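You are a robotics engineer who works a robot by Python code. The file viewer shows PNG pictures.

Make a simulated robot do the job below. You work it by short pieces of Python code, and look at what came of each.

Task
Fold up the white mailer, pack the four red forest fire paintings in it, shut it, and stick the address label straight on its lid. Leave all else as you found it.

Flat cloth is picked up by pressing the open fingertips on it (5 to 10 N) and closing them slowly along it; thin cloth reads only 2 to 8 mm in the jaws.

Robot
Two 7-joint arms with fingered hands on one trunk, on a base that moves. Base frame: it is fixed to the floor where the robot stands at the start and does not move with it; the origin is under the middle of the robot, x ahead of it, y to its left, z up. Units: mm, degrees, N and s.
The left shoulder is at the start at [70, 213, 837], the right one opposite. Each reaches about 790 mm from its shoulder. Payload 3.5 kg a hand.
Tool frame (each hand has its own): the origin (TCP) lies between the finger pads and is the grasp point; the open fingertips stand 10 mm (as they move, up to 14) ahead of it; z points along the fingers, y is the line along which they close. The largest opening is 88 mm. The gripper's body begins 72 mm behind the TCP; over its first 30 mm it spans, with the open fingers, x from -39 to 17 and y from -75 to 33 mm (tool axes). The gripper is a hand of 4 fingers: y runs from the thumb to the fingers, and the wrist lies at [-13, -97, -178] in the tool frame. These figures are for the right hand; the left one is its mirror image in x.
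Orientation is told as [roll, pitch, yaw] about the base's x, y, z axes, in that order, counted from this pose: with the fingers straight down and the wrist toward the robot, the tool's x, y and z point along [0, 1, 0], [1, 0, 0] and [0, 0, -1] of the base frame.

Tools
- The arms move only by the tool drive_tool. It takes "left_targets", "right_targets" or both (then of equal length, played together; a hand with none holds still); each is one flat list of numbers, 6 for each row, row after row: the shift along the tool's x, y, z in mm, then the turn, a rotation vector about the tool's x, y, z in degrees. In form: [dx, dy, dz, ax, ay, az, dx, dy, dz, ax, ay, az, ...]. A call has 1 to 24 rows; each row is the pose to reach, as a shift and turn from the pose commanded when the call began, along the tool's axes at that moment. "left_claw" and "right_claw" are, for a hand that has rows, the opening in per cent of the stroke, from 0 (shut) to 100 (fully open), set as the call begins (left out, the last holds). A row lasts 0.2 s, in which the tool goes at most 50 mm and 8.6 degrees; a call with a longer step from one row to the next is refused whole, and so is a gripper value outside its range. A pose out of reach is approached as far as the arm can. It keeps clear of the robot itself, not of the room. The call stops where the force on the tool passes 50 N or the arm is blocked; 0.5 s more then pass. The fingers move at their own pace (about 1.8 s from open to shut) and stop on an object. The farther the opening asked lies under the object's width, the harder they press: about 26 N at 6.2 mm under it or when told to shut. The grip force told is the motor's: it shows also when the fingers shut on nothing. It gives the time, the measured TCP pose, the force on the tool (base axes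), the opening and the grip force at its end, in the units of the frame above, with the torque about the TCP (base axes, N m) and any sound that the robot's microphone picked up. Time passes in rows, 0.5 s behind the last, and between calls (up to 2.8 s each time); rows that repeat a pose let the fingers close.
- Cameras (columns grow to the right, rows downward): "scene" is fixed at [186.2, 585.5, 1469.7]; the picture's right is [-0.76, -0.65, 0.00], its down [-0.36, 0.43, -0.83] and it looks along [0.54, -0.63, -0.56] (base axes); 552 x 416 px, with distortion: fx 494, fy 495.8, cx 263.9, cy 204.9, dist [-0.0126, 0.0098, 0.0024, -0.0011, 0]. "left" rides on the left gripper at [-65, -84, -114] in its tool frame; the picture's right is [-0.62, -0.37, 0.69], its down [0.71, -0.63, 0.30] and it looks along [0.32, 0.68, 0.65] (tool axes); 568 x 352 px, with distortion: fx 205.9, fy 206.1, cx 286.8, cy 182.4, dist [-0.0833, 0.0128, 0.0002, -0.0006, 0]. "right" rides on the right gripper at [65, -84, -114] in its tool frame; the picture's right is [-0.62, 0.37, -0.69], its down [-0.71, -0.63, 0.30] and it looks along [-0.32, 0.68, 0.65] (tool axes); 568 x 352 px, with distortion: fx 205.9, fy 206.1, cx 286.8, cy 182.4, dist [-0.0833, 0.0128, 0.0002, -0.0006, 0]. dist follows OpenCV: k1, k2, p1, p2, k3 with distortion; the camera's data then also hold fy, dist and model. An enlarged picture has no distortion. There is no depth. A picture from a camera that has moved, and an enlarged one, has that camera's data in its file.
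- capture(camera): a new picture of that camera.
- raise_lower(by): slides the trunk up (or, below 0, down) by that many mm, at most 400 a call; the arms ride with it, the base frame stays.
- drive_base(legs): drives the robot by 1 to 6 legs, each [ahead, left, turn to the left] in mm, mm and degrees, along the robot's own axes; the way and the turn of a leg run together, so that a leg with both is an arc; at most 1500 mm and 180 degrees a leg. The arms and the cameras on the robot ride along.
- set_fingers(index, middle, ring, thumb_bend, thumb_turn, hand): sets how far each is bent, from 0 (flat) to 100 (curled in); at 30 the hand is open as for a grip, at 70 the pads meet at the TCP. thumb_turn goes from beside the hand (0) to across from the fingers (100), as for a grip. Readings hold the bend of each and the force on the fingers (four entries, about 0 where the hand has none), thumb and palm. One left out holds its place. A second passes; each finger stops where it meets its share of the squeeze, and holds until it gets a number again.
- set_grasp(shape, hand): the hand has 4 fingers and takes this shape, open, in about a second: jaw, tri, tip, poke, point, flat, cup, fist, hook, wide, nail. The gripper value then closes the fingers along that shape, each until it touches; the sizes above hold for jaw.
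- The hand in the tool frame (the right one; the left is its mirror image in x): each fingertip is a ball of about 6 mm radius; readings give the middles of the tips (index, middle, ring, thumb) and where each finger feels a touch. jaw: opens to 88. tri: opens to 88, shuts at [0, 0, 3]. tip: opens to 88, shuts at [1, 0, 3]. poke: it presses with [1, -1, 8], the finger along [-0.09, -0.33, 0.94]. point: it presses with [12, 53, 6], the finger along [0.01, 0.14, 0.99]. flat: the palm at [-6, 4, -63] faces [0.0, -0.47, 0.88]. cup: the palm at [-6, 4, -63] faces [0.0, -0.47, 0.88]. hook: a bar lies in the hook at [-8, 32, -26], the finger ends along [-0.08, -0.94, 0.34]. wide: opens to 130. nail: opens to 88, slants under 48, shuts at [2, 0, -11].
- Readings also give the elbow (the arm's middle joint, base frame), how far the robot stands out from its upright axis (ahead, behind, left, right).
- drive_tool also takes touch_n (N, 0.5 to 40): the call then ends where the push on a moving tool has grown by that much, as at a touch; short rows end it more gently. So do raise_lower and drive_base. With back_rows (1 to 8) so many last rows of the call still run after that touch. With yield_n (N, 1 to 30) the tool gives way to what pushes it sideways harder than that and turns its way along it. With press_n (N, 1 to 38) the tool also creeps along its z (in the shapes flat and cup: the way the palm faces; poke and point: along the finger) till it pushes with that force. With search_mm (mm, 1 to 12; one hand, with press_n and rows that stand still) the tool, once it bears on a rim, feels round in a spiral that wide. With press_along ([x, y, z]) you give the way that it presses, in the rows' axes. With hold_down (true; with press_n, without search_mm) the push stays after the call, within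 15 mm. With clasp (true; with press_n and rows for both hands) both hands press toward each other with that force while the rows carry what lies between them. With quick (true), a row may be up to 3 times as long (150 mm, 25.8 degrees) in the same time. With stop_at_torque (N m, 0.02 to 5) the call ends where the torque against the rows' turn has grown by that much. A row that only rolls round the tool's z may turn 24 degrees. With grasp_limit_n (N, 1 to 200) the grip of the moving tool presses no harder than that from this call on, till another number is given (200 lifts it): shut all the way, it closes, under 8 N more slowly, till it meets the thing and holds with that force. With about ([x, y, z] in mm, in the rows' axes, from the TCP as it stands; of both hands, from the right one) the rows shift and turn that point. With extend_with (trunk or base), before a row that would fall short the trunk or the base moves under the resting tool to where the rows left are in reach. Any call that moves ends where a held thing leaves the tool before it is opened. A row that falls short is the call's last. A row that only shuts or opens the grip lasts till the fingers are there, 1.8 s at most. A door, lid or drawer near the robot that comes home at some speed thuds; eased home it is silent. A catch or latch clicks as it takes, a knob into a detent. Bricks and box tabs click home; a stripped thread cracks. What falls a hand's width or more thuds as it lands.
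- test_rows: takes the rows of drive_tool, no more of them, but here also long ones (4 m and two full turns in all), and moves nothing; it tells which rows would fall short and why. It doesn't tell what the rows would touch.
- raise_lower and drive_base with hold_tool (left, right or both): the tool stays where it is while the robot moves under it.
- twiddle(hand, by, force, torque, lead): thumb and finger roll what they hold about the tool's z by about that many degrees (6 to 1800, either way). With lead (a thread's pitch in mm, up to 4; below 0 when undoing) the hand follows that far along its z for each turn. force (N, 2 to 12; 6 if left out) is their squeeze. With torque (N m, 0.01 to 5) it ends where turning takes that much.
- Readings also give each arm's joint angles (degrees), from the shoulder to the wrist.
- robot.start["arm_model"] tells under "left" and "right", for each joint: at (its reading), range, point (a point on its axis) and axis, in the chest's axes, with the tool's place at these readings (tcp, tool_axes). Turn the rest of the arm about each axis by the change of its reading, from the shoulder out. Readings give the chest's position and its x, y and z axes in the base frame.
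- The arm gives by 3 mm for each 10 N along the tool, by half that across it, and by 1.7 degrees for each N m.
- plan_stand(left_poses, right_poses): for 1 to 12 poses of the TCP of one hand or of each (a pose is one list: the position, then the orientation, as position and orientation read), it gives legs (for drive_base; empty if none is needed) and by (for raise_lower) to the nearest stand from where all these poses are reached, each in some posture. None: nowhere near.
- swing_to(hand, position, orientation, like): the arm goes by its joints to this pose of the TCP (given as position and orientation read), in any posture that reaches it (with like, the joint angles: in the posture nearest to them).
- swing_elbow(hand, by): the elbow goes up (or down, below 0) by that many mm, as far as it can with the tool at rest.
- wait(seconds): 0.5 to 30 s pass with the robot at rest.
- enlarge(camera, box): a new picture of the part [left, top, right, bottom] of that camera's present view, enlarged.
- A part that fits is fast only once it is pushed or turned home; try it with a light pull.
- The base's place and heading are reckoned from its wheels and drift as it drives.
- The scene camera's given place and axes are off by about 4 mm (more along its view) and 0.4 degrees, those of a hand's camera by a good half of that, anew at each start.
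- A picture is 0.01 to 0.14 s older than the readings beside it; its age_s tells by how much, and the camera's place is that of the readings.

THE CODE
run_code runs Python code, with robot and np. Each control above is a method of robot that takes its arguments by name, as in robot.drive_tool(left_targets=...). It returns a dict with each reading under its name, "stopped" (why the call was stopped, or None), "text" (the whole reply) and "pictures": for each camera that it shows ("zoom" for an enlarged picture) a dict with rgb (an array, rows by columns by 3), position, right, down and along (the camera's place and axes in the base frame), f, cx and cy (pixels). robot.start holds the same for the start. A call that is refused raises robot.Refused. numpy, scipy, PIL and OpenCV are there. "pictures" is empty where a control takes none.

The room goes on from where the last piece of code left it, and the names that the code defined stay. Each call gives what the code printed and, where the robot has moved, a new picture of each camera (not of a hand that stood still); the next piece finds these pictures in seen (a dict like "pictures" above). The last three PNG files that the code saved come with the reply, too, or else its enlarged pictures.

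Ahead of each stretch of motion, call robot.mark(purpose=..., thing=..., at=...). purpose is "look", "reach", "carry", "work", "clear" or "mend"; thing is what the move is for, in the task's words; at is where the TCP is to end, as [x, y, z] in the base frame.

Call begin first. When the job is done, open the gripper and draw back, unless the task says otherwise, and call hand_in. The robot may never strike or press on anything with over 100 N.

Request:
begin()

```text
The code runs in /workdir/runs/start0.
clock: 0.0
left_position: [493.5, 268.6, 946.4]
left_orientation: [0.1, 0.1, 0.0]
left_contact_force: [-0.8, 0.5, 0.7]
left_torque: [0.0, 0.0, 0.01]
left_width: 87.5
left_gripper_force: 0.0
left_shape: jaw
left_bend: [30.0, 30.0, 30.0, 30.0, 97.0]
left_finger forces: [0.0, 0.0, 0.0, 0.0, 0.0, 0.1]
left_fingertips: [[-4.7, 49.6, 1.9], [9.2, 50.1, 3.2], [24.1, 49.7, 0.3], [-0.3, -49.7, 1.0]]
left_joint angles: [169.8, -12.8, -38.4, 91.4, -49.1, -40.6, 15.8]
left_elbow: [144.1, 164.4, 1121.8]
right_position: [442.7, -470.5, 894.6]
right_orientation: [0.1, 0.0, -0.1]
right_contact_force: [0.2, -0.1, -0.1]
right_torque: [-0.01, 0.01, 0.03]
right_width: 87.7
right_gripper_force: 0.0
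right_shape: jaw
right_bend: [30.0, 30.0, 30.0, 30.0, 97.0]
right_finger forces: [0.2, 0.0, 0.1, 0.1, 0.1, 0.1]
right_fingertips: [[5.3, 49.7, 1.5], [-9.0, 50.3, 4.0], [-23.5, 50.3, 0.2], [0.2, -50.4, 0.9]]
right_joint angles: [158.7, 7.3, -67.0, 83.6, -66.3, -34.1, -1.7]
right_elbow: [187.0, -276.3, 1104.0]
trunk travel left (down, up): [-400.0, 440.0]
robot x, y, heading: [-0.9, 0.5, 0.2]
stands out: [557.0, 265.0, 341.0, 521.0]
chest position: [2.1, -0.7, 836.6]
chest axes: [[1.0, 0.0, -0.0023], [0.0, 1.0, 0.0008], [0.0023, -0.0008, 1.0]]
at 0 s; pictures: scene, right, left
```

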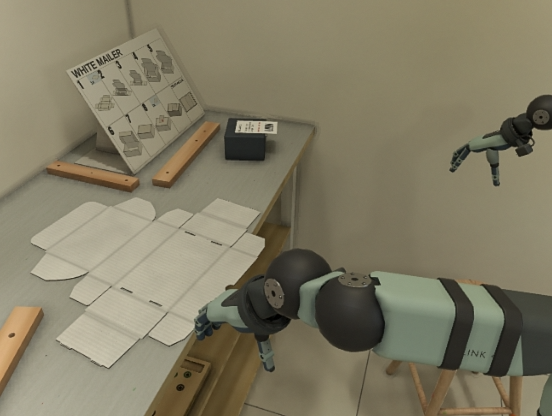

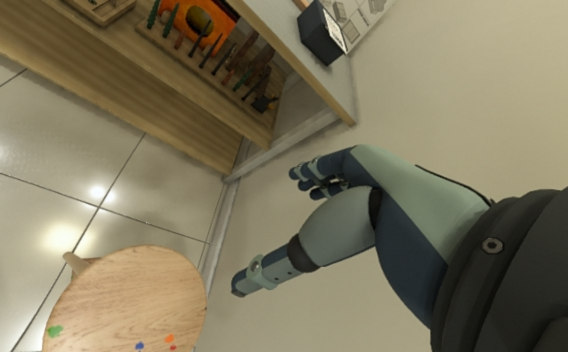

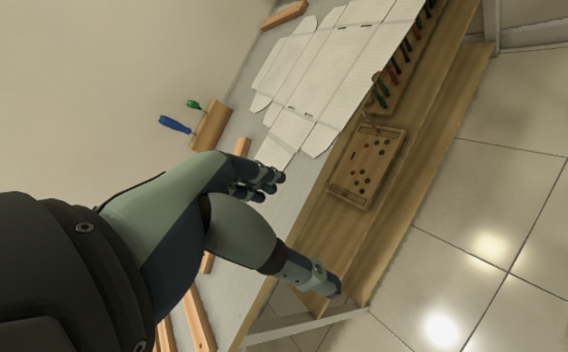

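```python
print(robot.start.keys())
print(robot.start['arm_model'])
r=robot.enlarge(camera="scene", box=[60,20,215,180])
r=robot.enlarge(camera="scene", box=[10,180,280,385])
r=robot.enlarge(camera="scene", box=[210,100,300,170])
print(r['text'])
```

```text
dict_keys(['stopped', 'text', 'clock', 'left_position', 'left_orientation', 'left_contact_force', 'left_torque', 'left_width', 'left_gripper_force', 'left_shape', 'left_bend', 'left_finger forces', 'left_fingertips', 'left_joint angles', 'left_elbow', 'right_position', 'right_orientation', 'right_contact_force', 'right_torque', 'right_width', 'right_gripper_force', 'right_shape', 'right_bend', 'right_finger forces', 'right_fingertips', 'right_joint angles', 'right_elbow', 'trunk travel left (down, up)', 'robot x, y, heading', 'stands out', 'chest position', 'chest axes', 'pictures', 'arm_model'])
{'left': {'at': [169.82, -12.81, -38.44, 91.36, -49.12, -40.56, 15.83], 'range': [[-66.0, 170.0], [-23.0, 147.0], [-147.0, 147.0], [2.0, 144.0], [-84.0, 84.0], [-115.0, 115.0], [-172.0, 172.0]], 'point': [[68.1, 146.1, 0.2], [68.1, 213.5, 0.2], [83.1, 194.0, 85.2], [141.2, 165.9, 283.5], [322.0, 295.4, 305.9], [391.2, 282.5, 289.5], [424.5, 282.5, 245.7]], 'axis': [[0.0, -1.0, 0.0008], [-0.9847, 0.0001, 0.1744], [-0.17, 0.221, -0.9603], [-0.5819, 0.764, 0.2788], [0.1888, -0.2065, 0.96], [-0.2173, -0.9622, -0.1643], [-0.6047, 0.0006, 0.7964]], 'slides': [False, False, False, False, False, False, False], 'tcp': [488.8, 269.8, 112.1], 'tool_axes': [[0.0, 1.0, -0.0008], [1.0, 0.0, 0.0037], [0.0037, -0.0008, -1.0]]}, 'right': {'at': [158.71, 7.33, -67.03, 83.6, -66.25, -34.1, -1.72], 'range': [[-66.0, 170.0], [-23.0, 147.0], [-147.0, 147.0], [2.0, 144.0], [-84.0, 84.0], [-115.0, 115.0], [-172.0, 172.0]], 'point': [[68.1, -144.7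, 0.4], [68.1, -212.2, 0.5], [99.8, -223.5, 82.4], [183.0, -276.1, 266.2], [271.9, -481.1, 261.5], [340.4, -482.3, 238.3], [373.7, -482.3, 194.5]], 'axis': [[0.0, -1.0, 0.0008], [0.9326, -0.0003, -0.3609], [0.358, -0.1269, 0.9251], [0.8766, 0.3869, -0.2862], [-0.3199, 0.0242, -0.9471], [-0.0239, -0.9996, -0.0175], [0.6049, -0.0005, -0.7963]], 'slides': [False, False, False, False, False, False, False], 'tcp': [438.0, -469.8, 60.9], 'tool_axes': [[0.0, 1.0, -0.0007], [1.0, 0.0, 0.0039], [0.0039, -0.0007, -1.0]]}}
5.96 times; it has an f, cx and cy of its own
at 0 s; pictures: 002_zoom.png, 003_zoom.png, 004_zoom.png
```

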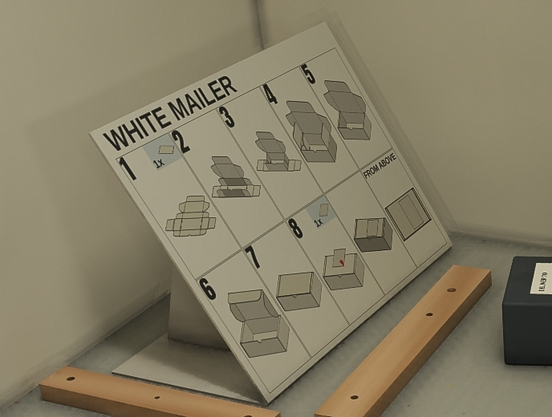

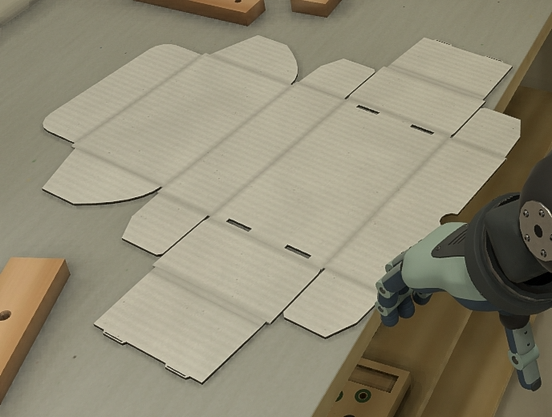

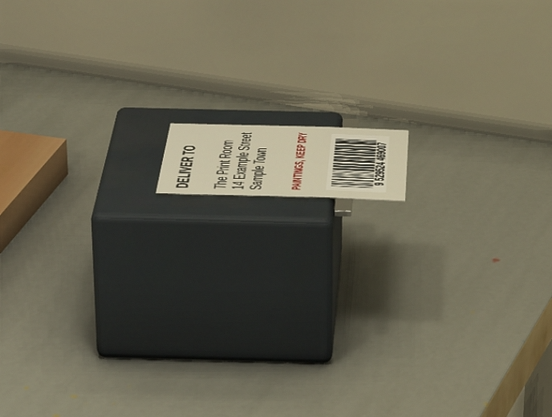

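```python
r=robot.enlarge(camera="scene", box=[85,50,155,120])
r=robot.enlarge(camera="scene", box=[125,35,195,100])
r=robot.enlarge(camera="scene", box=[110,90,200,165])
```

```text
at 0 s; pictures: 005_zoom.png, 006_zoom.png, 007_zoom.png
```

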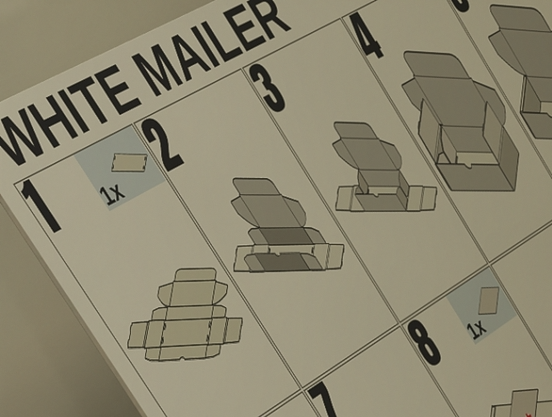

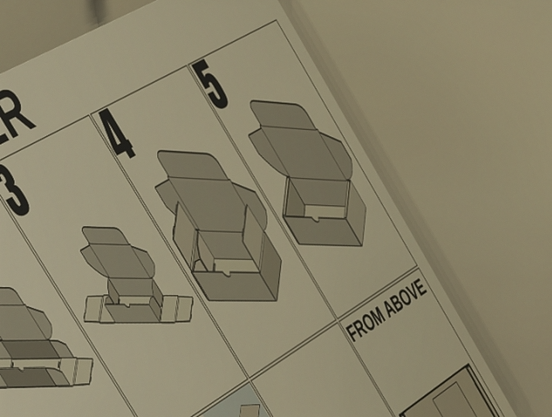

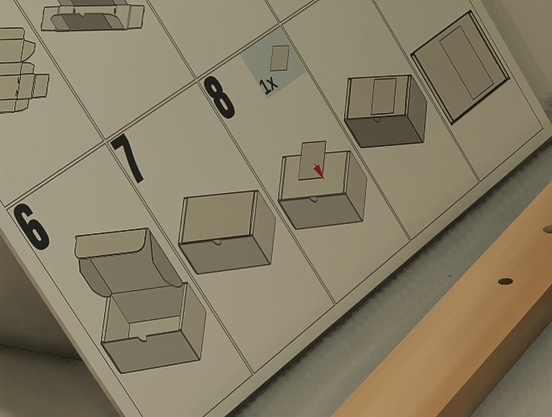

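```python
r=robot.enlarge(camera="left", box=[140,60,330,352])
r=robot.enlarge(camera="left", box=[220,0,480,220])
r=robot.enlarge(camera="right", box=[100,0,400,180])
```

```text
at 0 s; pictures: 008_zoom.png, 009_zoom.png, 010_zoom.png
```

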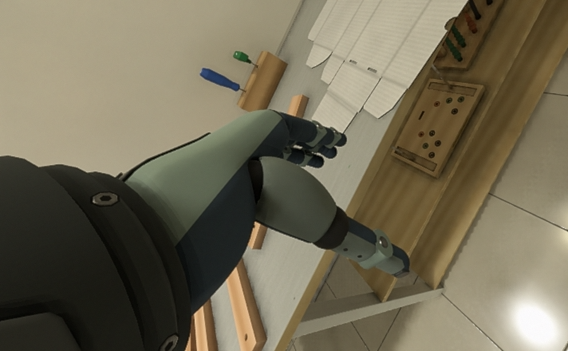

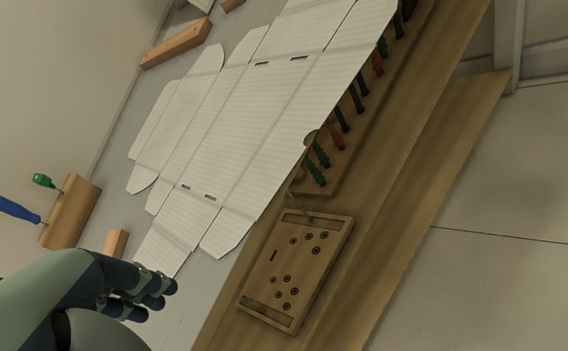

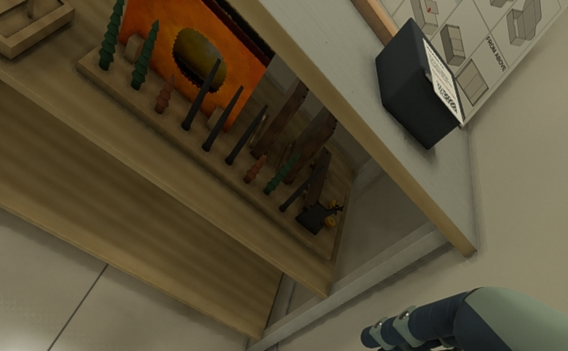

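```python
r=robot.enlarge(camera="right", box=[120,0,300,120])
r=robot.enlarge(camera="right", box=[0,0,170,110])
r=robot.enlarge(camera="left", box=[310,90,430,220])
```

```text
at 0 s; pictures: 011_zoom.png, 012_zoom.png, 013_zoom.png
```

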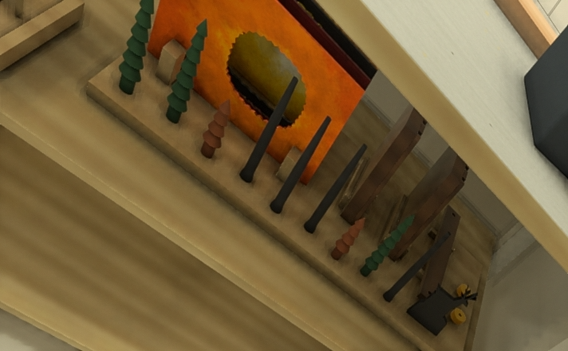

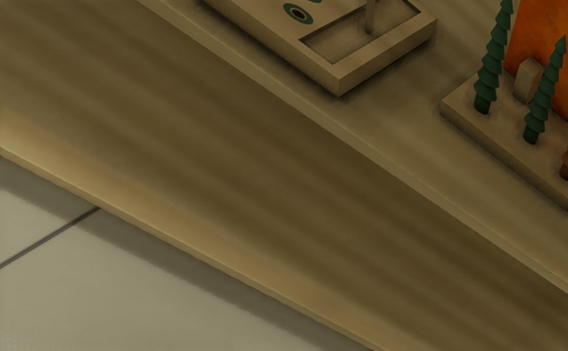

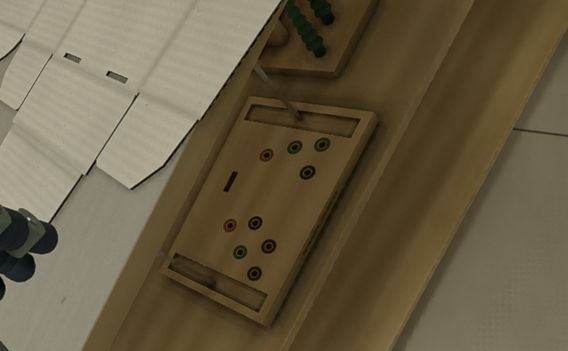

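```python
r=robot.enlarge(camera="scene", box=[130,300,290,416])
r=robot.enlarge(camera="scene", box=[350,260,552,416])
r=robot.enlarge(camera="left", box=[130,230,330,352])
```

```text
at 0 s; pictures: 014_zoom.png, 015_zoom.png, 016_zoom.png
```

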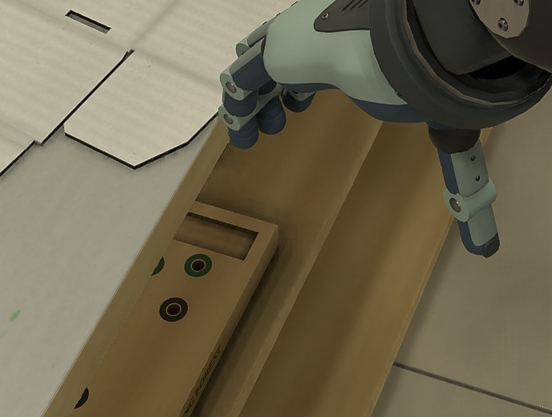

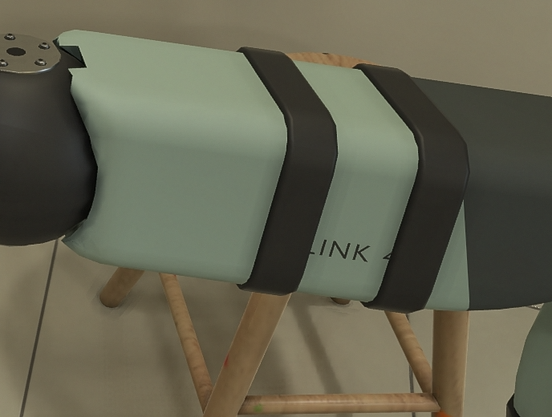

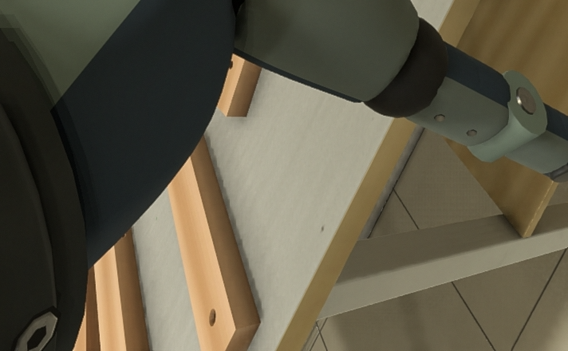

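```python
import cv2, pickle
from PIL import Image
from scipy.spatial.transform import Rotation as Rot
P0=robot.start['pictures']
for k,v in P0.items():
    print(k,{a:(b if a!='rgb' else b.shape) for a,b in v.items()})
lib='''
import numpy as np, cv2
from PIL import Image
from scipy.spatial.transform import Rotation as Rot
def Kd(p):
    K=np.array([[p['f'],0,p['cx']],[0,p.get('fy',p['f']),p['cy']],[0,0,1.]])
    d=np.array(p.get('dist',[0,0,0,0,0]) or [0,0,0,0,0],float)
    return K,d
def Rc(p):
    R=np.array([p['right'],p['down'],p['along']],float)
    u,s,vt=np.linalg.svd(R); return u@vt
def ray(p,uv):
    K,d=Kd(p)
    n=cv2.undistortPointsIter(np.array([[uv]],float),K,d,None,None,(3,100,1e-9))[0,0]
    v=Rc(p).T@np.array([n[0],n[1],1.]); return np.array(p['position'],float),v/np.linalg.norm(v)
def onz(p,uv,z):
    o,v=ray(p,uv); return o+v*(z-o[2])/v[2]
def onplane(p,uv,p0,n):
    o,v=ray(p,uv); n=np.array(n,float); return o+v*((np.array(p0)-o)@n)/(v@n)
def proj(p,X):
    X=np.atleast_2d(np.array(X,float)); K,d=Kd(p)
    c=(X-np.array(p['position']))@Rc(p).T
    x=c[:,0]/c[:,2]; y=c[:,1]/c[:,2]; r2=x*x+y*y
    k=1+d[0]*r2+d[1]*r2*r2+d[4]*r2**3
    xd=x*k+2*d[2]*x*y+d[3]*(r2+2*x*x); yd=y*k+d[2]*(r2+2*y*y)+2*d[3]*x*y
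    uv=np.stack([K[0,0]*xd+K[0,2],K[1,1]*yd+K[1,2]],1)
    uv[c[:,2]<=1]=-1e4
    return uv
def tri(*obs):
    A=np.zeros((3,3));b=np.zeros(3);rs=[]
    for p,uv in obs:
        o,v=ray(p,uv);M=np.eye(3)-np.outer(v,v);A+=M;b+=M@o;rs.append((o,M))
    X=np.linalg.solve(A,b)
    return X,[round(float(np.linalg.norm(M@(X-o))),1) for o,M in rs]
def ortho(p,z,x0,x1,y0,y1,s=2.0,grid=50):
    # picture: up = +x, left = +y
    xs=np.arange(x1,x0,-1/s);ys=np.arange(y1,y0,-1/s)
    YY,XX=np.meshgrid(ys,xs)
    uv=proj(p,np.stack([XX.ravel(),YY.ravel(),np.full(XX.size,z)],1)).reshape(*XX.shape,2).astype(np.float32)
    im=cv2.remap(np.ascontiguousarray(p['rgb']),uv[...,0],uv[...,1],cv2.INTER_CUBIC)
    if grid:
        for x in np.arange(np.ceil(x0/grid)*grid,x1,grid):
            r=int(round((x1-x)*s)); cv2.line(im,(0,r),(12,r),(255,0,0),1); cv2.putText(im,str(int(x)),(14,r+4),0,0.4,(255,0,0),1)
            for y in np.arange(np.ceil(y0/grid)*grid,y1,grid):
                c=int(round((y1-y)*s)); cv2.drawMarker(im,(c,r),(255,0,0),cv2.MARKER_CROSS,5,1)
        for y in np.arange(np.ceil(y0/grid)*grid,y1,grid):
            c=int(round((y1-y)*s)); cv2.putText(im,str(int(y)),(c-12,12),0,0.4,(255,0,0),1)
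    return im
def save(im,name,scale=1):
    im=np.ascontiguousarray(im)
    if scale!=1: im=cv2.resize(im,None,fx=scale,fy=scale,interpolation=cv2.INTER_CUBIC)
    Image.fromarray(im).save(name)
'''
open('lib.py','w').write(lib); exec(lib)
zs=robot.enlarge(camera="scene", box=[10,180,280,385])['pictures']['zoom']
zl=robot.enlarge(camera="left", box=[220,0,480,220])['pictures']['zoom']
print({a:b for a,b in zs.items() if a!='rgb'})
for a,b in [((238,224),(186,187)),((298,251),(210,197)),((368,109),(262,63)),((422,129),(299,58)),((326,337),(220,259))]:
    print(tri((zs,a),(zl,b)))
```

```text
scene {'position': array([ 186.2,  585.5, 1469.7]), 'right': array([-0.761 , -0.6487,  0.    ]), 'down': array([-0.3627,  0.4255, -0.8291]), 'along': array([ 0.5379, -0.631 , -0.5591]), 'f': 494.0, 'cx': 263.9, 'cy': 204.9, 'fy': 495.8, 'dist': array([-0.0126,  0.0098,  0.0024, -0.0011,  0.    ]), 'model': 'radial', 'age_s': 0.087, 'rgb': (416, 552, 3)}
right {'position': array([ 359.1, -404.7, 1009.3]), 'right': array([ 0.3686, -0.6206,  0.6921]), 'down': array([-0.6305, -0.714 , -0.3045]), 'along': array([ 0.6831, -0.3241, -0.6545]), 'f': 205.9, 'cx': 286.8, 'cy': 182.4, 'fy': 206.1, 'dist': array([-0.0833,  0.0128,  0.0002, -0.0006,  0.    ]), 'model': 'radial', 'age_s': 0.078, 'rgb': (352, 568, 3)}
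left {'position': array([ 410.6,  203.4, 1060.1]), 'right': array([-0.3674, -0.6194, -0.6938]), 'down': array([-0.6307,  0.7142, -0.3037]), 'along': array([ 0.6836,  0.3259, -0.653 ]), 'f': 205.9, 'cx': 286.8, 'cy': 182.4, 'fy': 206.1, 'dist': array([-0.0833,  0.0128,  0.0002, -0.0006,  0.    ]), 'model': 'radial', 'age_s': 0.09, 'rgb': (352, 568, 3)}
{'position': array([ 186.2,  585.5, 1469.7]), 'right': array([-0.761 , -0.6487,  0.    ]), 'down': array([-0.3627,  0.4255, -0.8291]), 'along': array([ 0.5379, -0.631 , -0.5591]), 'f': 1008.4, 'cx': 518.8, 'cy': 51.2, 'age_s': 0.087}
(array([843.25605765, 225.53357997, 796.11146763]), [3.0, 3.0])
(array([770.46999593, 212.03782518, 798.56265892]), [2.3, 2.3])
(array([892.53688033,  16.1146283 , 788.78821335]), [2.0, 2.0])
(array([822.42571636,   1.76801831, 787.81911085]), [2.1, 2.1])
(array([674.87965219, 259.698781  , 796.67851116]), [2.9, 2.9])
at 0 s; pictures: 017_zoom.png, 018_zoom.png
```

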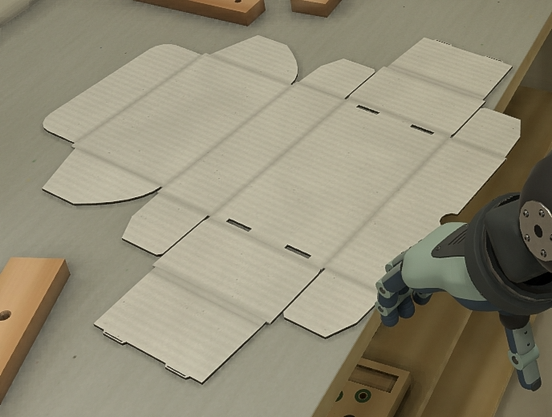

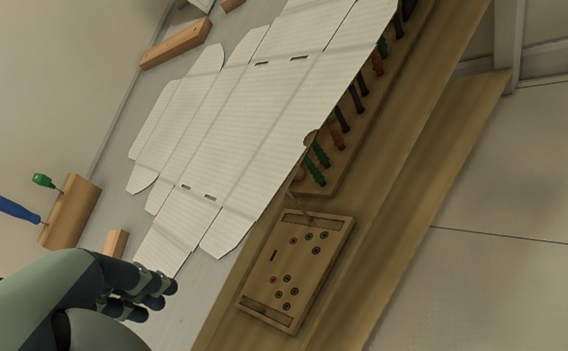

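```python
save(ortho(P0['scene'],790,500,1400,-600,600,0.9,100),'a.png')
save(ortho(P0['left'],790,400,1400,-500,1200,0.7,100),'b.png')
save(ortho(zs,792,600,1200,-200,450,1.6,50),'c.png')
```

```text
Traceback (most recent call last):
  File "code7", line 2, in <module>
    save(ortho(P0['scene'],790,500,1400,-600,600,0.9,100),'a.png')
         ~~~~~^^^^^^^^^^^^^^^^^^^^^^^^^^^^^^^^^^^^^^^^^^^
ValueError: The truth value of an array with more than one element is ambiguous. Use a.any() or a.all()
at 0 s; pictures: none, as the robot has not moved
```

```python
lib=lib.replace("d=np.array(p.get('dist',[0,0,0,0,0]) or [0,0,0,0,0],float)","d=np.array(p['dist'] if 'dist' in p else [0,0,0,0,0],float)")
open('lib.py','w').write(lib); exec(lib)
save(ortho(P0['scene'],790,500,1400,-600,600,0.9,100),'a.png')
save(ortho(P0['left'],790,400,1400,-500,1200,0.7,100),'b.png')
save(ortho(zs,792,600,1200,-200,450,1.6,50),'c.png')
```

```text
at 0 s; pictures: a.png, b.png, c.png
```

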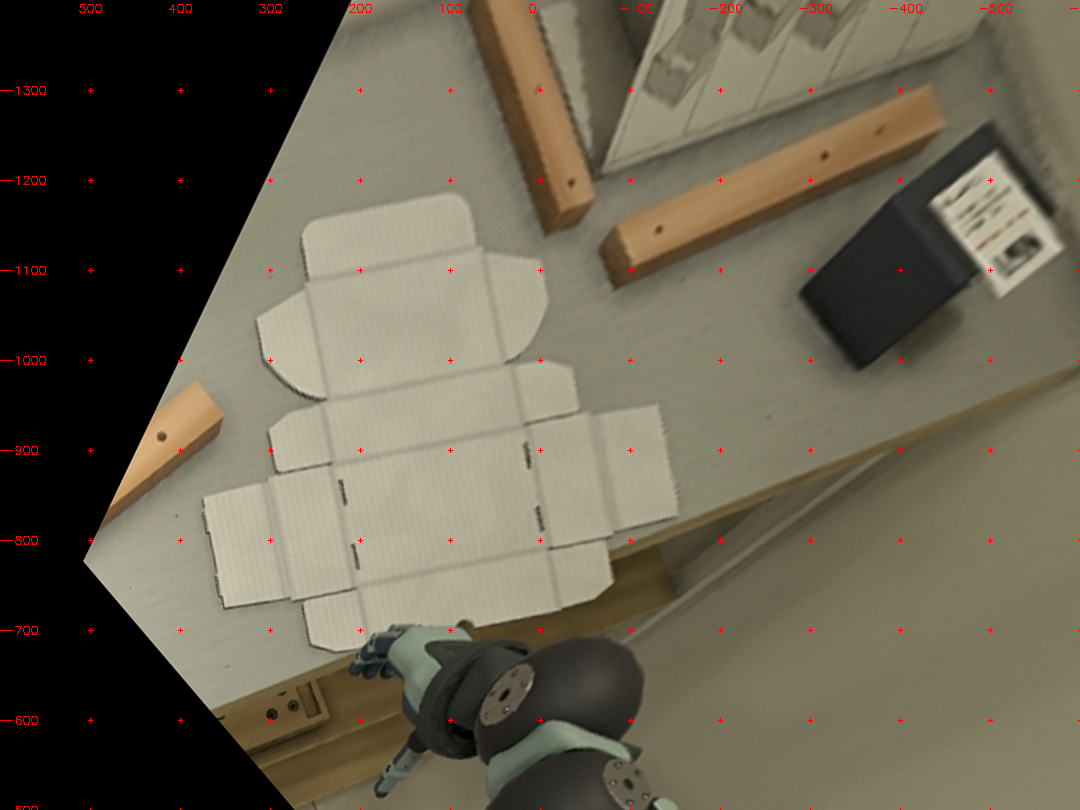

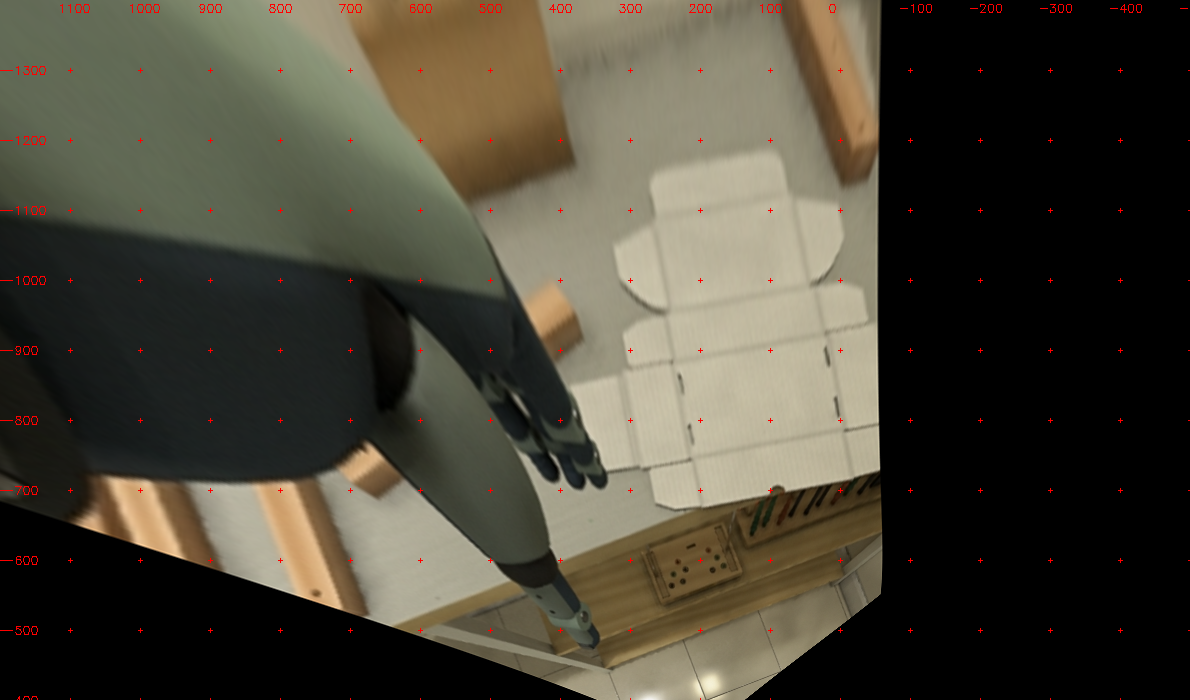

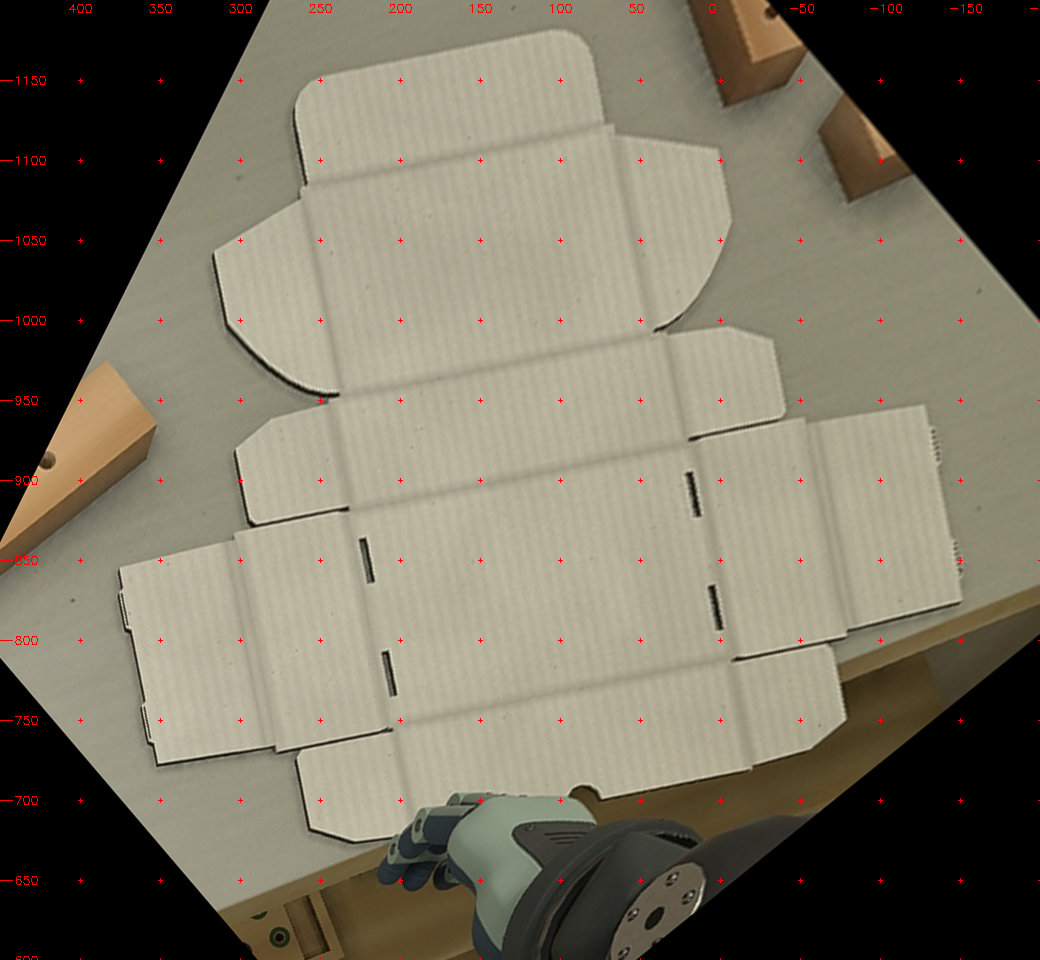

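```python
r=robot.enlarge(camera="scene", box=[440,95,552,195])
r=robot.enlarge(camera="scene", box=[45,290,140,375])
r=robot.enlarge(camera="scene", box=[25,225,120,310])
```

```text
at 0 s; pictures: 019_zoom.png, 020_zoom.png, 021_zoom.png
```

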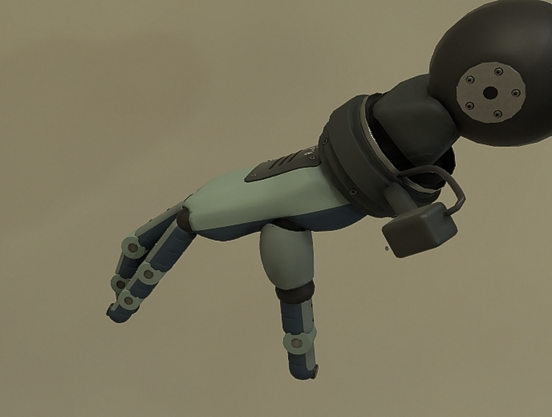

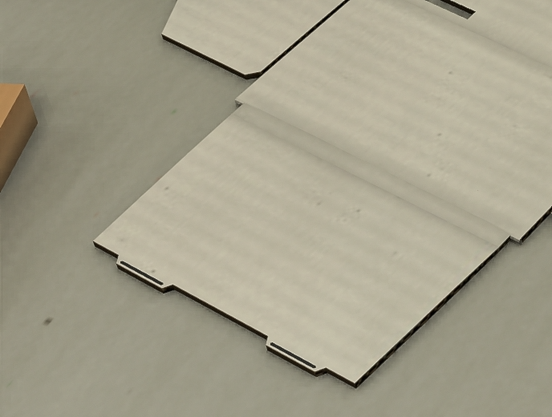

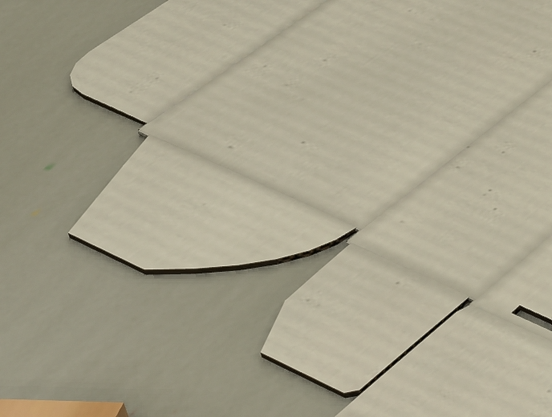

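```python
r=robot.enlarge(camera="scene", box=[175,190,270,265])
r=robot.enlarge(camera="scene", box=[100,190,195,260])
r=robot.enlarge(camera="left", box=[245,70,345,185])
```

```text
at 0 s; pictures: 022_zoom.png, 023_zoom.png, 024_zoom.png
```

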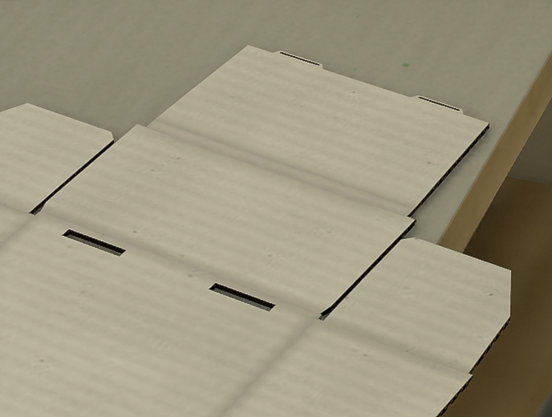

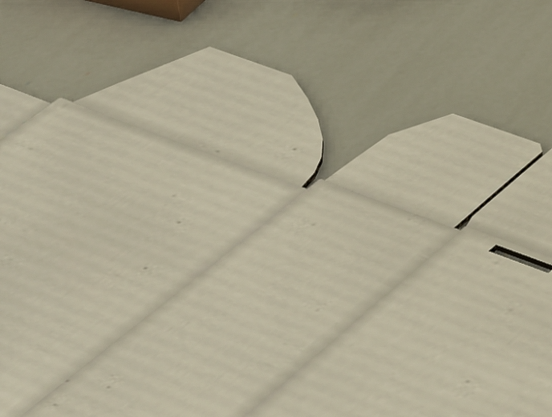

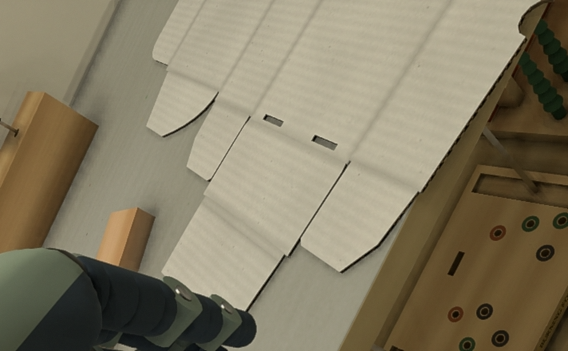

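```python
AM=robot.start['arm_model']
lib2='''
R0=np.array([[0,1,0],[1,0,0],[0,0,-1.]]).T
def ori2R(o): return Rot.from_euler('xyz',o,degrees=True).as_matrix()@R0
def R2ori(R): return Rot.from_matrix(R@R0.T).as_euler('xyz',degrees=True)
def unit(v):
    v=np.array(v,float); return v/np.linalg.norm(v)
def rotv(axis,deg): return Rot.from_rotvec(unit(axis)*np.radians(deg)).as_matrix()
def fk(h,q,full=False):
    m=AM[h]; R=np.eye(3); t=np.zeros(3); pts=[]; axs=[]
    for i in range(7):
        a=unit(m['axis'][i]); p=np.array(m['point'][i])
        pts.append(R@p+t); axs.append(R@a)
        Ri=rotv(a,q[i]-m['at'][i]); t=R@(p-Ri@p)+t; R=R@Ri
    T=np.array(m['tool_axes']).T
    u,s,vt=np.linalg.svd(T); T=u@vt
    P=R@np.array(m['tcp'])+t
    return (P,R@T,np.array(pts),np.array(axs)) if full else (P,R@T)
def ik(h,P,R,q0,it=60,pull=None):
    m=AM[h]; lo=np.array(m['range'])[:,0]+2; hi=np.array(m['range'])[:,1]-2; q=np.clip(np.array(q0,float),lo,hi)
    for k in range(it):
        p,r,pts,axs=fk(h,q,True)
        e=np.r_[P-p,200*Rot.from_matrix(R@r.T).as_rotvec()]
        if np.linalg.norm(e)<0.05: break
        J=np.vstack([np.cross(axs,p-pts).T,200*axs.T]); w=np.ones(7)
        for _ in range(3):
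            Jw=J*w; dq=np.degrees(w*(Jw.T@np.linalg.solve(Jw@Jw.T+100*np.eye(6),e)))
            bad=((q<=lo+1e-6)&(dq<0))|((q>=hi-1e-6)&(dq>0))
            if not bad.any(): break
            w[bad]=0
        dq*=min(1,15/max(1e-9,np.abs(dq).max())); q=np.clip(q+dq,lo,hi)
    p,r=fk(h,q)
    return q,np.linalg.norm(P-p),np.degrees(np.linalg.norm(Rot.from_matrix(R@r.T).as_rotvec()))
'''
open('lib2.py','w').write(lib2); exec(lib2)
S=robot.start
for h in ['left','right']:
    p,R,pts,ax=fk(h,S[h+'_joint angles'],True); print(h,p,R.round(2).tolist()); print(((pts-p)@R).round(0)); print((ax@R).round(2))
# table edge
for uv in [(150,402),(290,170),(316,124)]: print(onz(P0['scene'],uv,790).round(0))
for uv in [(356,124),(228,2),(300,68)]: print('r',onz(P0['right'],uv,790).round(0))
for uv in [(240,351),(268,275),(325,185)]: print('l',onz(P0['left'],uv,790).round(0))
# floor things
print('table foot',onz(P0['right'],(225,180),0), onz(P0['left'],(367,307),0),onz(P0['left'],(497,57),0))
for z in [450,550,650]: print('stool',z,[onz(P0['right'],uv,z).round(0) for uv in [(130,245),(205,300),(45,335)]])
print('stool foot',onz(P0['right'],(67,257),0),onz(P0['scene'],(390,371),0))
print(robot.test_rows(left_targets=[0,0,-100,0,0,0]))
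```

```text
left [488.67992174 269.68328838 111.58329929] [[0.0, 1.0, 0.0], [1.0, -0.0, -0.0], [-0.0, 0.0, -1.0]]
[[-124. -421.  111.]
 [ -56. -421.  111.]
 [ -76. -406.   26.]
 [-104. -347. -173.]
 [  25. -166. -194.]
 [  13.  -97. -178.]
 [  13.  -64. -134.]]
[[-1.    0.    0.  ]
 [-0.   -0.98 -0.18]
 [ 0.22 -0.17  0.96]
 [ 0.76 -0.58 -0.28]
 [-0.21  0.19 -0.96]
 [-0.96 -0.22  0.16]
 [-0.   -0.6  -0.8 ]]
right [ 438.17803092 -469.32911256   60.94664102] [[-0.0, 1.0, 0.0], [1.0, 0.0, -0.0], [-0.0, 0.0, -1.0]]
[[ 325. -370.   59.]
 [ 258. -370.   59.]
 [ 246. -338.  -23.]
 [ 194. -254. -206.]
 [ -11. -165. -201.]
 [ -13.  -97. -178.]
 [ -13.  -64. -134.]]
[[-1.   -0.   -0.  ]
 [-0.    0.93  0.36]
 [-0.13  0.36 -0.92]
 [ 0.39  0.88  0.29]
 [ 0.02 -0.32  0.95]
 [-1.   -0.02  0.02]
 [ 0.    0.6   0.8 ]]
[622. 346. 790.]
[ 896. -358.  790.]
[1016. -649.  790.]
r [1017. -624.  790.]
r [ 799. -201.  790.]
r [ 897. -384.  790.]
l [491. 598. 790.]
l [570. 467. 790.]
l [619. 279. 790.]
table foot [1038.66960162 -555.06782573    0.        ] [537.99351396 696.75250653   0.        ] [1002.38359179 -542.16947484    0.        ]
stool 450 [array([ 438., -428.,  450.]), array([ 437., -650.,  450.]), array([ 254., -434.,  450.])]
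stool 550 [array([ 424., -424.,  550.]), array([ 423., -606.,  550.]), array([ 273., -429.,  550.])]
stool 650 [array([ 410., -419.,  650.]), array([ 409., -562.,  650.]), array([ 292., -423.,  650.])]
stool foot [ 356.05832639 -326.815048      0.        ] [ 575.82069269 -563.82797378    0.        ]
{'stopped': None, 'text': 'every row is in reach\nleft fingertips at the last pose, as now bent (base frame): [[541.0, 264.0, 1045.0], [542.0, 278.0, 1044.0], [542.0, 292.0, 1047.0], [442.0, 269.0, 1046.0]]', 'every row is in reach': '', 'left fingertips at the last pose, as now bent (base frame)': [[541.0, 264.0, 1045.0], [542.0, 278.0, 1044.0], [542.0, 292.0, 1047.0], [442.0, 269.0, 1046.0]], 'pictures': {}}
at 0 s; pictures: scene
```

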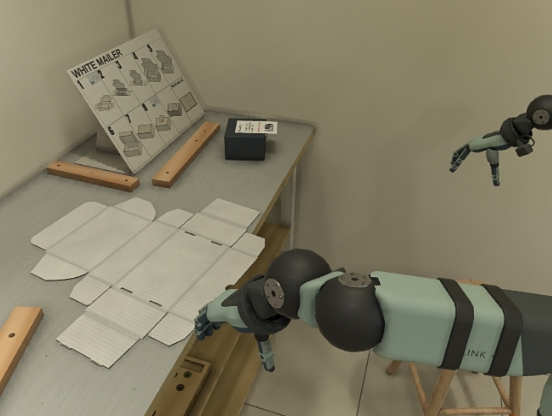

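```python
robot.mark(purpose="reach",thing="white mailer",at=[493,269,1276])
r=robot.raise_lower(by=330); print(r['text'])
```

```text
clock: 4.6
left_position: [493.6, 267.6, 1275.1]
left_orientation: [0.2, 0.1, 0.0]
left_contact_force: [0.5, 0.7, -0.6]
left_torque: [0.03, 0.01, -0.01]
left_width: 87.5
left_gripper_force: 0.0
left_shape: jaw
left_bend: [30.0, 30.0, 30.0, 30.0, 97.0]
left_finger forces: [0.1, 0.0, 0.1, 0.0, 0.0, 0.1]
left_fingertips: [[-4.7, 49.6, 1.9], [9.2, 50.1, 3.2], [24.1, 49.7, 0.3], [-0.3, -49.7, 1.0]]
left_joint angles: [169.9, -12.8, -38.3, 91.5, -48.9, -40.6, 15.6]
left_elbow: [145.0, 165.0, 1447.7]
right_position: [442.7, -471.8, 1225.1]
right_orientation: [0.1, 0.1, -0.1]
right_contact_force: [-0.7, 0.6, 0.0]
right_torque: [-0.03, -0.02, -0.01]
right_width: 87.7
right_gripper_force: 0.1
right_shape: jaw
right_bend: [30.0, 30.0, 30.0, 30.0, 97.0]
right_finger forces: [0.1, 0.0, 0.0, 0.1, 0.1, 0.1]
right_fingertips: [[5.3, 49.7, 1.5], [-9.0, 50.3, 4.0], [-23.5, 50.3, 0.2], [0.2, -50.4, 0.9]]
right_joint angles: [158.7, 7.4, -67.2, 83.5, -66.4, -34.1, -1.7]
right_elbow: [185.6, -273.4, 1431.1]
trunk travel left (down, up): [-730.0, 110.0]
robot x, y, heading: [-0.9, 0.5, 0.2]
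stands out: [558.0, 265.0, 341.0, 521.0]
chest position: [3.7, -1.0, 1166.5]
chest axes: [[1.0, 0.0, -0.0024], [0.0, 1.0, 0.0007], [0.0024, -0.0007, 1.0]]
at 5 s; pictures: scene, right, left
```

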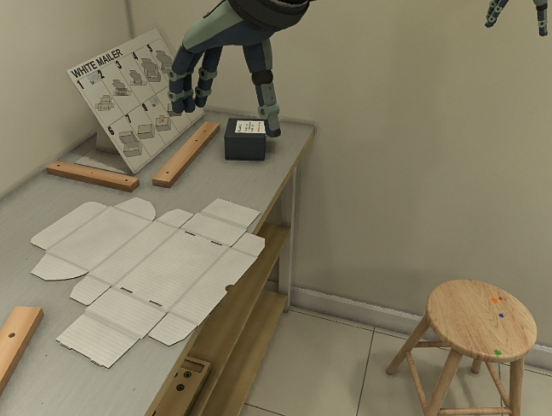

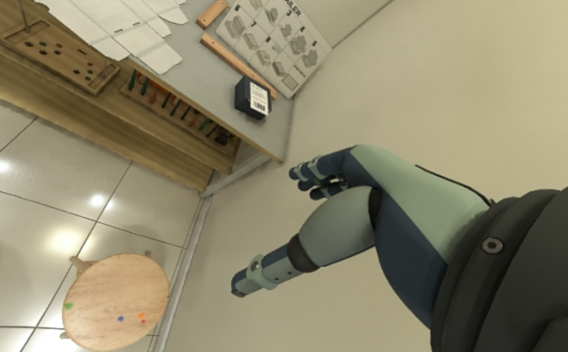

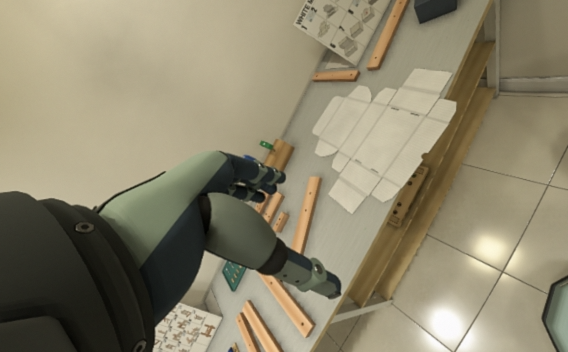

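```python
P1=seen
r=robot.enlarge(camera="left", box=[140,220,340,352])
r=robot.enlarge(camera="right", box=[0,0,260,180])
r=robot.enlarge(camera="left", box=[230,120,350,260])
```

```text
at 5 s; pictures: 029_zoom.png, 030_zoom.png, 031_zoom.png
```

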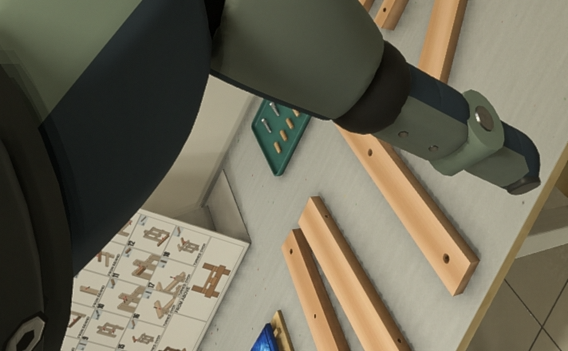

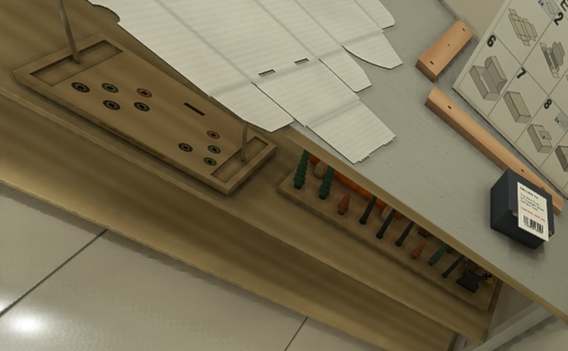

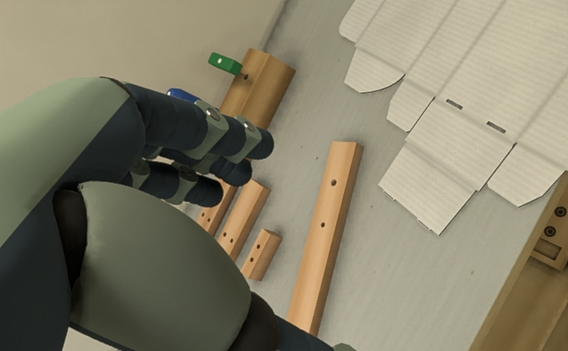

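```python
lib3='''
from scipy.spatial.transform import Slerp
ST={}
CMD={}
def upd(r):
    for k,v in r.items():
        if k not in('pictures','text'): ST[k]=v
    return r
def pose(h): return np.array(ST[h+'_position'],float),ori2R(ST[h+'_orientation'])
def sync(*hs):
    for h in (hs or ('left','right')): CMD[h]=pose(h)
def lerp(a,b,t):
    rv=Rot.from_matrix(a[1].T@b[1]).as_rotvec()
    return a[0]+(b[0]-a[0])*t, a[1]@Rot.from_rotvec(rv*t).as_matrix()
def pdist(a,b): return np.linalg.norm(a[0]-b[0]),np.degrees(np.linalg.norm(Rot.from_matrix(a[1].T@b[1]).as_rotvec()))
def rel(c,p): return list(c[1].T@(p[0]-c[0]))+list(np.degrees(Rot.from_matrix(c[1].T@p[1]).as_rotvec()))
def expand(paths,step,astep,start=None):
    start=start or CMD
    n=max(len(v) for v in paths.values()); out={h:[] for h in paths}; cur={h:start[h] for h in paths}
    for i in range(n):
        tg={h:(paths[h][min(i,len(paths[h])-1)] or cur[h]) for h in paths}
        tg={h:(np.array(t[0],float),t[1]) for h,t in tg.items()}
        s=step[i] if isinstance(step,(list,tuple)) else step
        k=1
        for h in paths:
            d,a=pdist(cur[h],tg[h]); k=max(k,int(np.ceil(d/s-1e-6)),int(np.ceil(a/astep-1e-6)))
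        for h in paths:
            out[h]+=[lerp(cur[h],tg[h],(j+1)/k) for j in range(k)]; cur[h]=tg[h]
    return out
def brief(r,hs=('left','right')):
    print('t',r.get('clock'),'stopped:',r.get('stopped'))
    for h in hs:
        print(' ',h,r[h+'_position'],r[h+'_orientation'],'F',r[h+'_contact_force'],'T',r[h+'_torque'],'w',r[h+'_width'],'ff',r[h+'_finger forces'],'q',r[h+'_joint angles'])
    known=('clock','left_','right_','trunk travel','robot x','stands out','chest ')
    for l in r['text'].split(chr(10)):
        if not l.startswith(known) or 'touch' in l or 'mean' in l: print('  >',l)
def test(left=None,right=None,step=400,astep=60):
    paths={h:p for h,p in (('left',left),('right',right)) if p}
    E=expand(paths,step,astep)
    r=robot.test_rows(**{h+'_targets':[float(x) for p in E[h] for x in rel(CMD[h],p)] for h in E})
    print(r['text']); return r
def go(left=None,right=None,step=40,astep=8,quiet=False,**kw):
    paths={h:p for h,p in (('left',left),('right',right)) if p}
    E=expand(paths,step,astep); n=len(next(iter(E.values())))
    nc=int(np.ceil(n/24)); m=int(np.ceil(n/nc))
    for i in range(0,n,m):
        a={h+'_targets':[float(x) for p in E[h][i:i+m] for x in rel(CMD[h],p)] for h in E}
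        r=upd(robot.drive_tool(**a,**kw))
        kw.pop('left_claw',None); kw.pop('right_claw',None)
        if r['stopped'] or 'press_n' in kw or 'yield_n' in kw:
            sync(*E.keys())
            if r['stopped']: break
        else:
            for h in E:
                CMD[h]=E[h][i:i+m][-1]
                d,an=pdist(CMD[h],pose(h))
                if d>3 or an>2: print('  off',h,round(d,1),round(an,1))
    if not quiet: brief(r,tuple(E.keys()))
    return r
def cap(c): return robot.capture(camera=c)['pictures'][c]
def zoom(c,box): return robot.enlarge(camera=c,box=[int(b) for b in box])['pictures']['zoom']
'''
open('lib3.py','w').write(lib3); exec(lib3)
upd(robot.capture(camera='scene')); 
if 'left_position' not in ST: upd(r)
print(ST.keys())
```

```text
dict_keys(['stopped', 'taken', '2.47 times; it has an f, cx and cy of its own'])
at 5 s; pictures: none, as the robot has not moved
```

```python
ST.clear()
ST.update({'left_position':[493.6,267.6,1275.1],'left_orientation':[0.2,0.1,0.0],'right_position':[442.7,-471.8,1225.1],'right_orientation':[0.1,0.1,-0.1]})
sync()
print(onz(P1['left'],(232,348),800))
test(left=[([470,400,1200],ori2R([0,-15,65]))])
```

```text
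[ 615.14113248 1116.75048906  800.        ]
left hand would fall short: row 1, 2 (row 1: the arm would meet the robot's body; short by 45.0 mm and 20.0 degrees; another posture of the arm reaches the last pose; with extend_with the robot looks for a place from which the rows are in reach)
left fingertips at the last pose, as now bent (base frame): [[493.0, 442.0, 1212.0], [481.0, 449.0, 1212.0], [468.0, 455.0, 1214.0], [448.0, 358.0, 1188.0]]
at 5 s; pictures: scene
```

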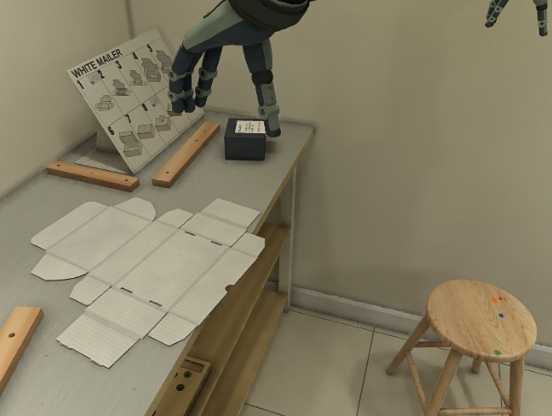

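```python
def sols(h,P,R,chest=(3.7,-1,1166.5),yaw=0,n=40,seed=0,show=6):
    rng=np.random.default_rng(seed); rg=np.array(AM[h]['range']); out=[]
    C=rotv([0,0,1],yaw); Pc=C.T@(np.array(P,float)-chest); Rc_=C.T@R
    for i in range(n):
        q,e,a=ik(h,Pc,Rc_,rg[:,0]+(rg[:,1]-rg[:,0])*rng.uniform(.1,.9,7),it=50)
        if e<0.5 and a<0.3:
            mg=np.minimum(q-rg[:,0],rg[:,1]-q).min()
            out.append((mg,q,C@fk(h,q,True)[2][3]+chest))
    out.sort(key=lambda t:-t[0])
    for mg,q,el in out[:show]: print('  margin',round(mg),q.round(0),'elbow',el.round(0))
    return out
print('look'); s=sols('left',[400,600,1080],ori2R([0,-10,55]),show=12)
print('work'); s=sols('left',[540,100,800],ori2R([0,0,0]),show=12)
print('work -45'); s=sols('left',[540,100,800],ori2R([0,0,-60]),show=8)
```

```text
look
  margin 27 [140.   4. -70. 108. -30.   4.  21.] elbow [ 269.  260. 1383.]
  margin 24 [126.   1. -83. 107. -47.   8.  29.] elbow [ 312.  245. 1338.]
  margin 23 [116.   0. -93. 106. -58.  13.  34.] elbow [ 335.  243. 1299.]
  margin 23 [121.   0. -88. 106. -52.  10.  31.] elbow [ 324.  243. 1320.]
  margin 18 [ 110.    1. -100.  105.  -66.   16.   37.] elbow [ 347.  246. 1273.]
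  margin 10 [160.  16. -49. 109.  -0.   1.   6.] elbow [ 183.  315. 1422.]
  margin 4 [  98.    4. -113.  102.  -80.   24.   43.] elbow [ 360.  262. 1217.]
  margin 3 [  96.    5. -114.  102.  -81.   25.   43.] elbow [ 360.  264. 1212.]
  margin 2 [168.  23. -42. 109.  12.   1.   0.] elbow [ 148.  346. 1420.]
  margin 2 [168.  23. -41. 109.  13.   2.   0.] elbow [ 148.  347. 1420.]
  margin 2 [168.  23. -41. 109.  13.   2.   0.] elbow [ 147.  347. 1420.]
work
  margin 41 [ 96.  19.  52.  96.  43.  33. -18.] elbow [ 358.  288. 1179.]
  margin 41 [ 95.  20.  53.  96.  43.  34. -18.] elbow [ 358.  290. 1177.]
  margin 40 [ 98.  17.  48.  96.  41.  32. -15.] elbow [ 360.  280. 1188.]
  margin 35 [103.  12.  39.  97.  36.  29.  -9.] elbow [ 362.  254. 1211.]
  margin 33 [104.  10.  36.  97.  34.  28.  -7.] elbow [ 362.  246. 1218.]
  margin 33 [ 84.  26.  71.  94.  51.  40. -30.] elbow [ 346.  320. 1129.]
  margin 33 [104.  10.  36.  97.  34.  28.  -6.] elbow [ 362.  246. 1218.]
  margin 32 [ 83.  27.  72.  94.  52.  41. -31.] elbow [ 345.  321. 1126.]
  margin 31 [ 82.  27.  75.  94.  53.  42. -32.] elbow [ 343.  324. 1119.]
  margin 25 [ 66.  30.  97.  93.  59.  51. -45.] elbow [ 321.  335. 1063.]
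  margin 25 [ 65.  30. 100.  93.  59.  52. -47.] elbow [ 318.  336. 1056.]
  margin 23 [ 59.  30. 108.  93.  61.  55. -53.] elbow [ 307.  335. 1034.]
work -45
  margin 57 [ 88.  34.  61.  85.  23.  -6. -96.] elbow [ 331.  355. 1146.]
  margin 53 [  82.   36.   73.   84.   31.   -4. -102.] elbow [ 324.  362. 1123.]
  margin 52 [  81.   36.   74.   84.   32.   -3. -103.] elbow [ 323.  363. 1119.]
  margin 46 [  76.   37.   84.   83.   38.   -1. -107.] elbow [ 317.  366. 1102.]
  margin 46 [101.  23.  32.  86.  -0.  -9. -78.] elbow [ 349.  313. 1198.]
  margin 43 [103.  20.  27.  86.  -5.  -9. -75.] elbow [ 352.  302. 1206.]
  margin 43 [  73.   37.   89.   82.   41.    0. -110.] elbow [ 314.  366. 1091.]
  margin 40 [105.  17.  21.  86. -10.  -8. -71.] elbow [ 355.  288. 1213.]
at 5 s; pictures: none, as the robot has not moved
```

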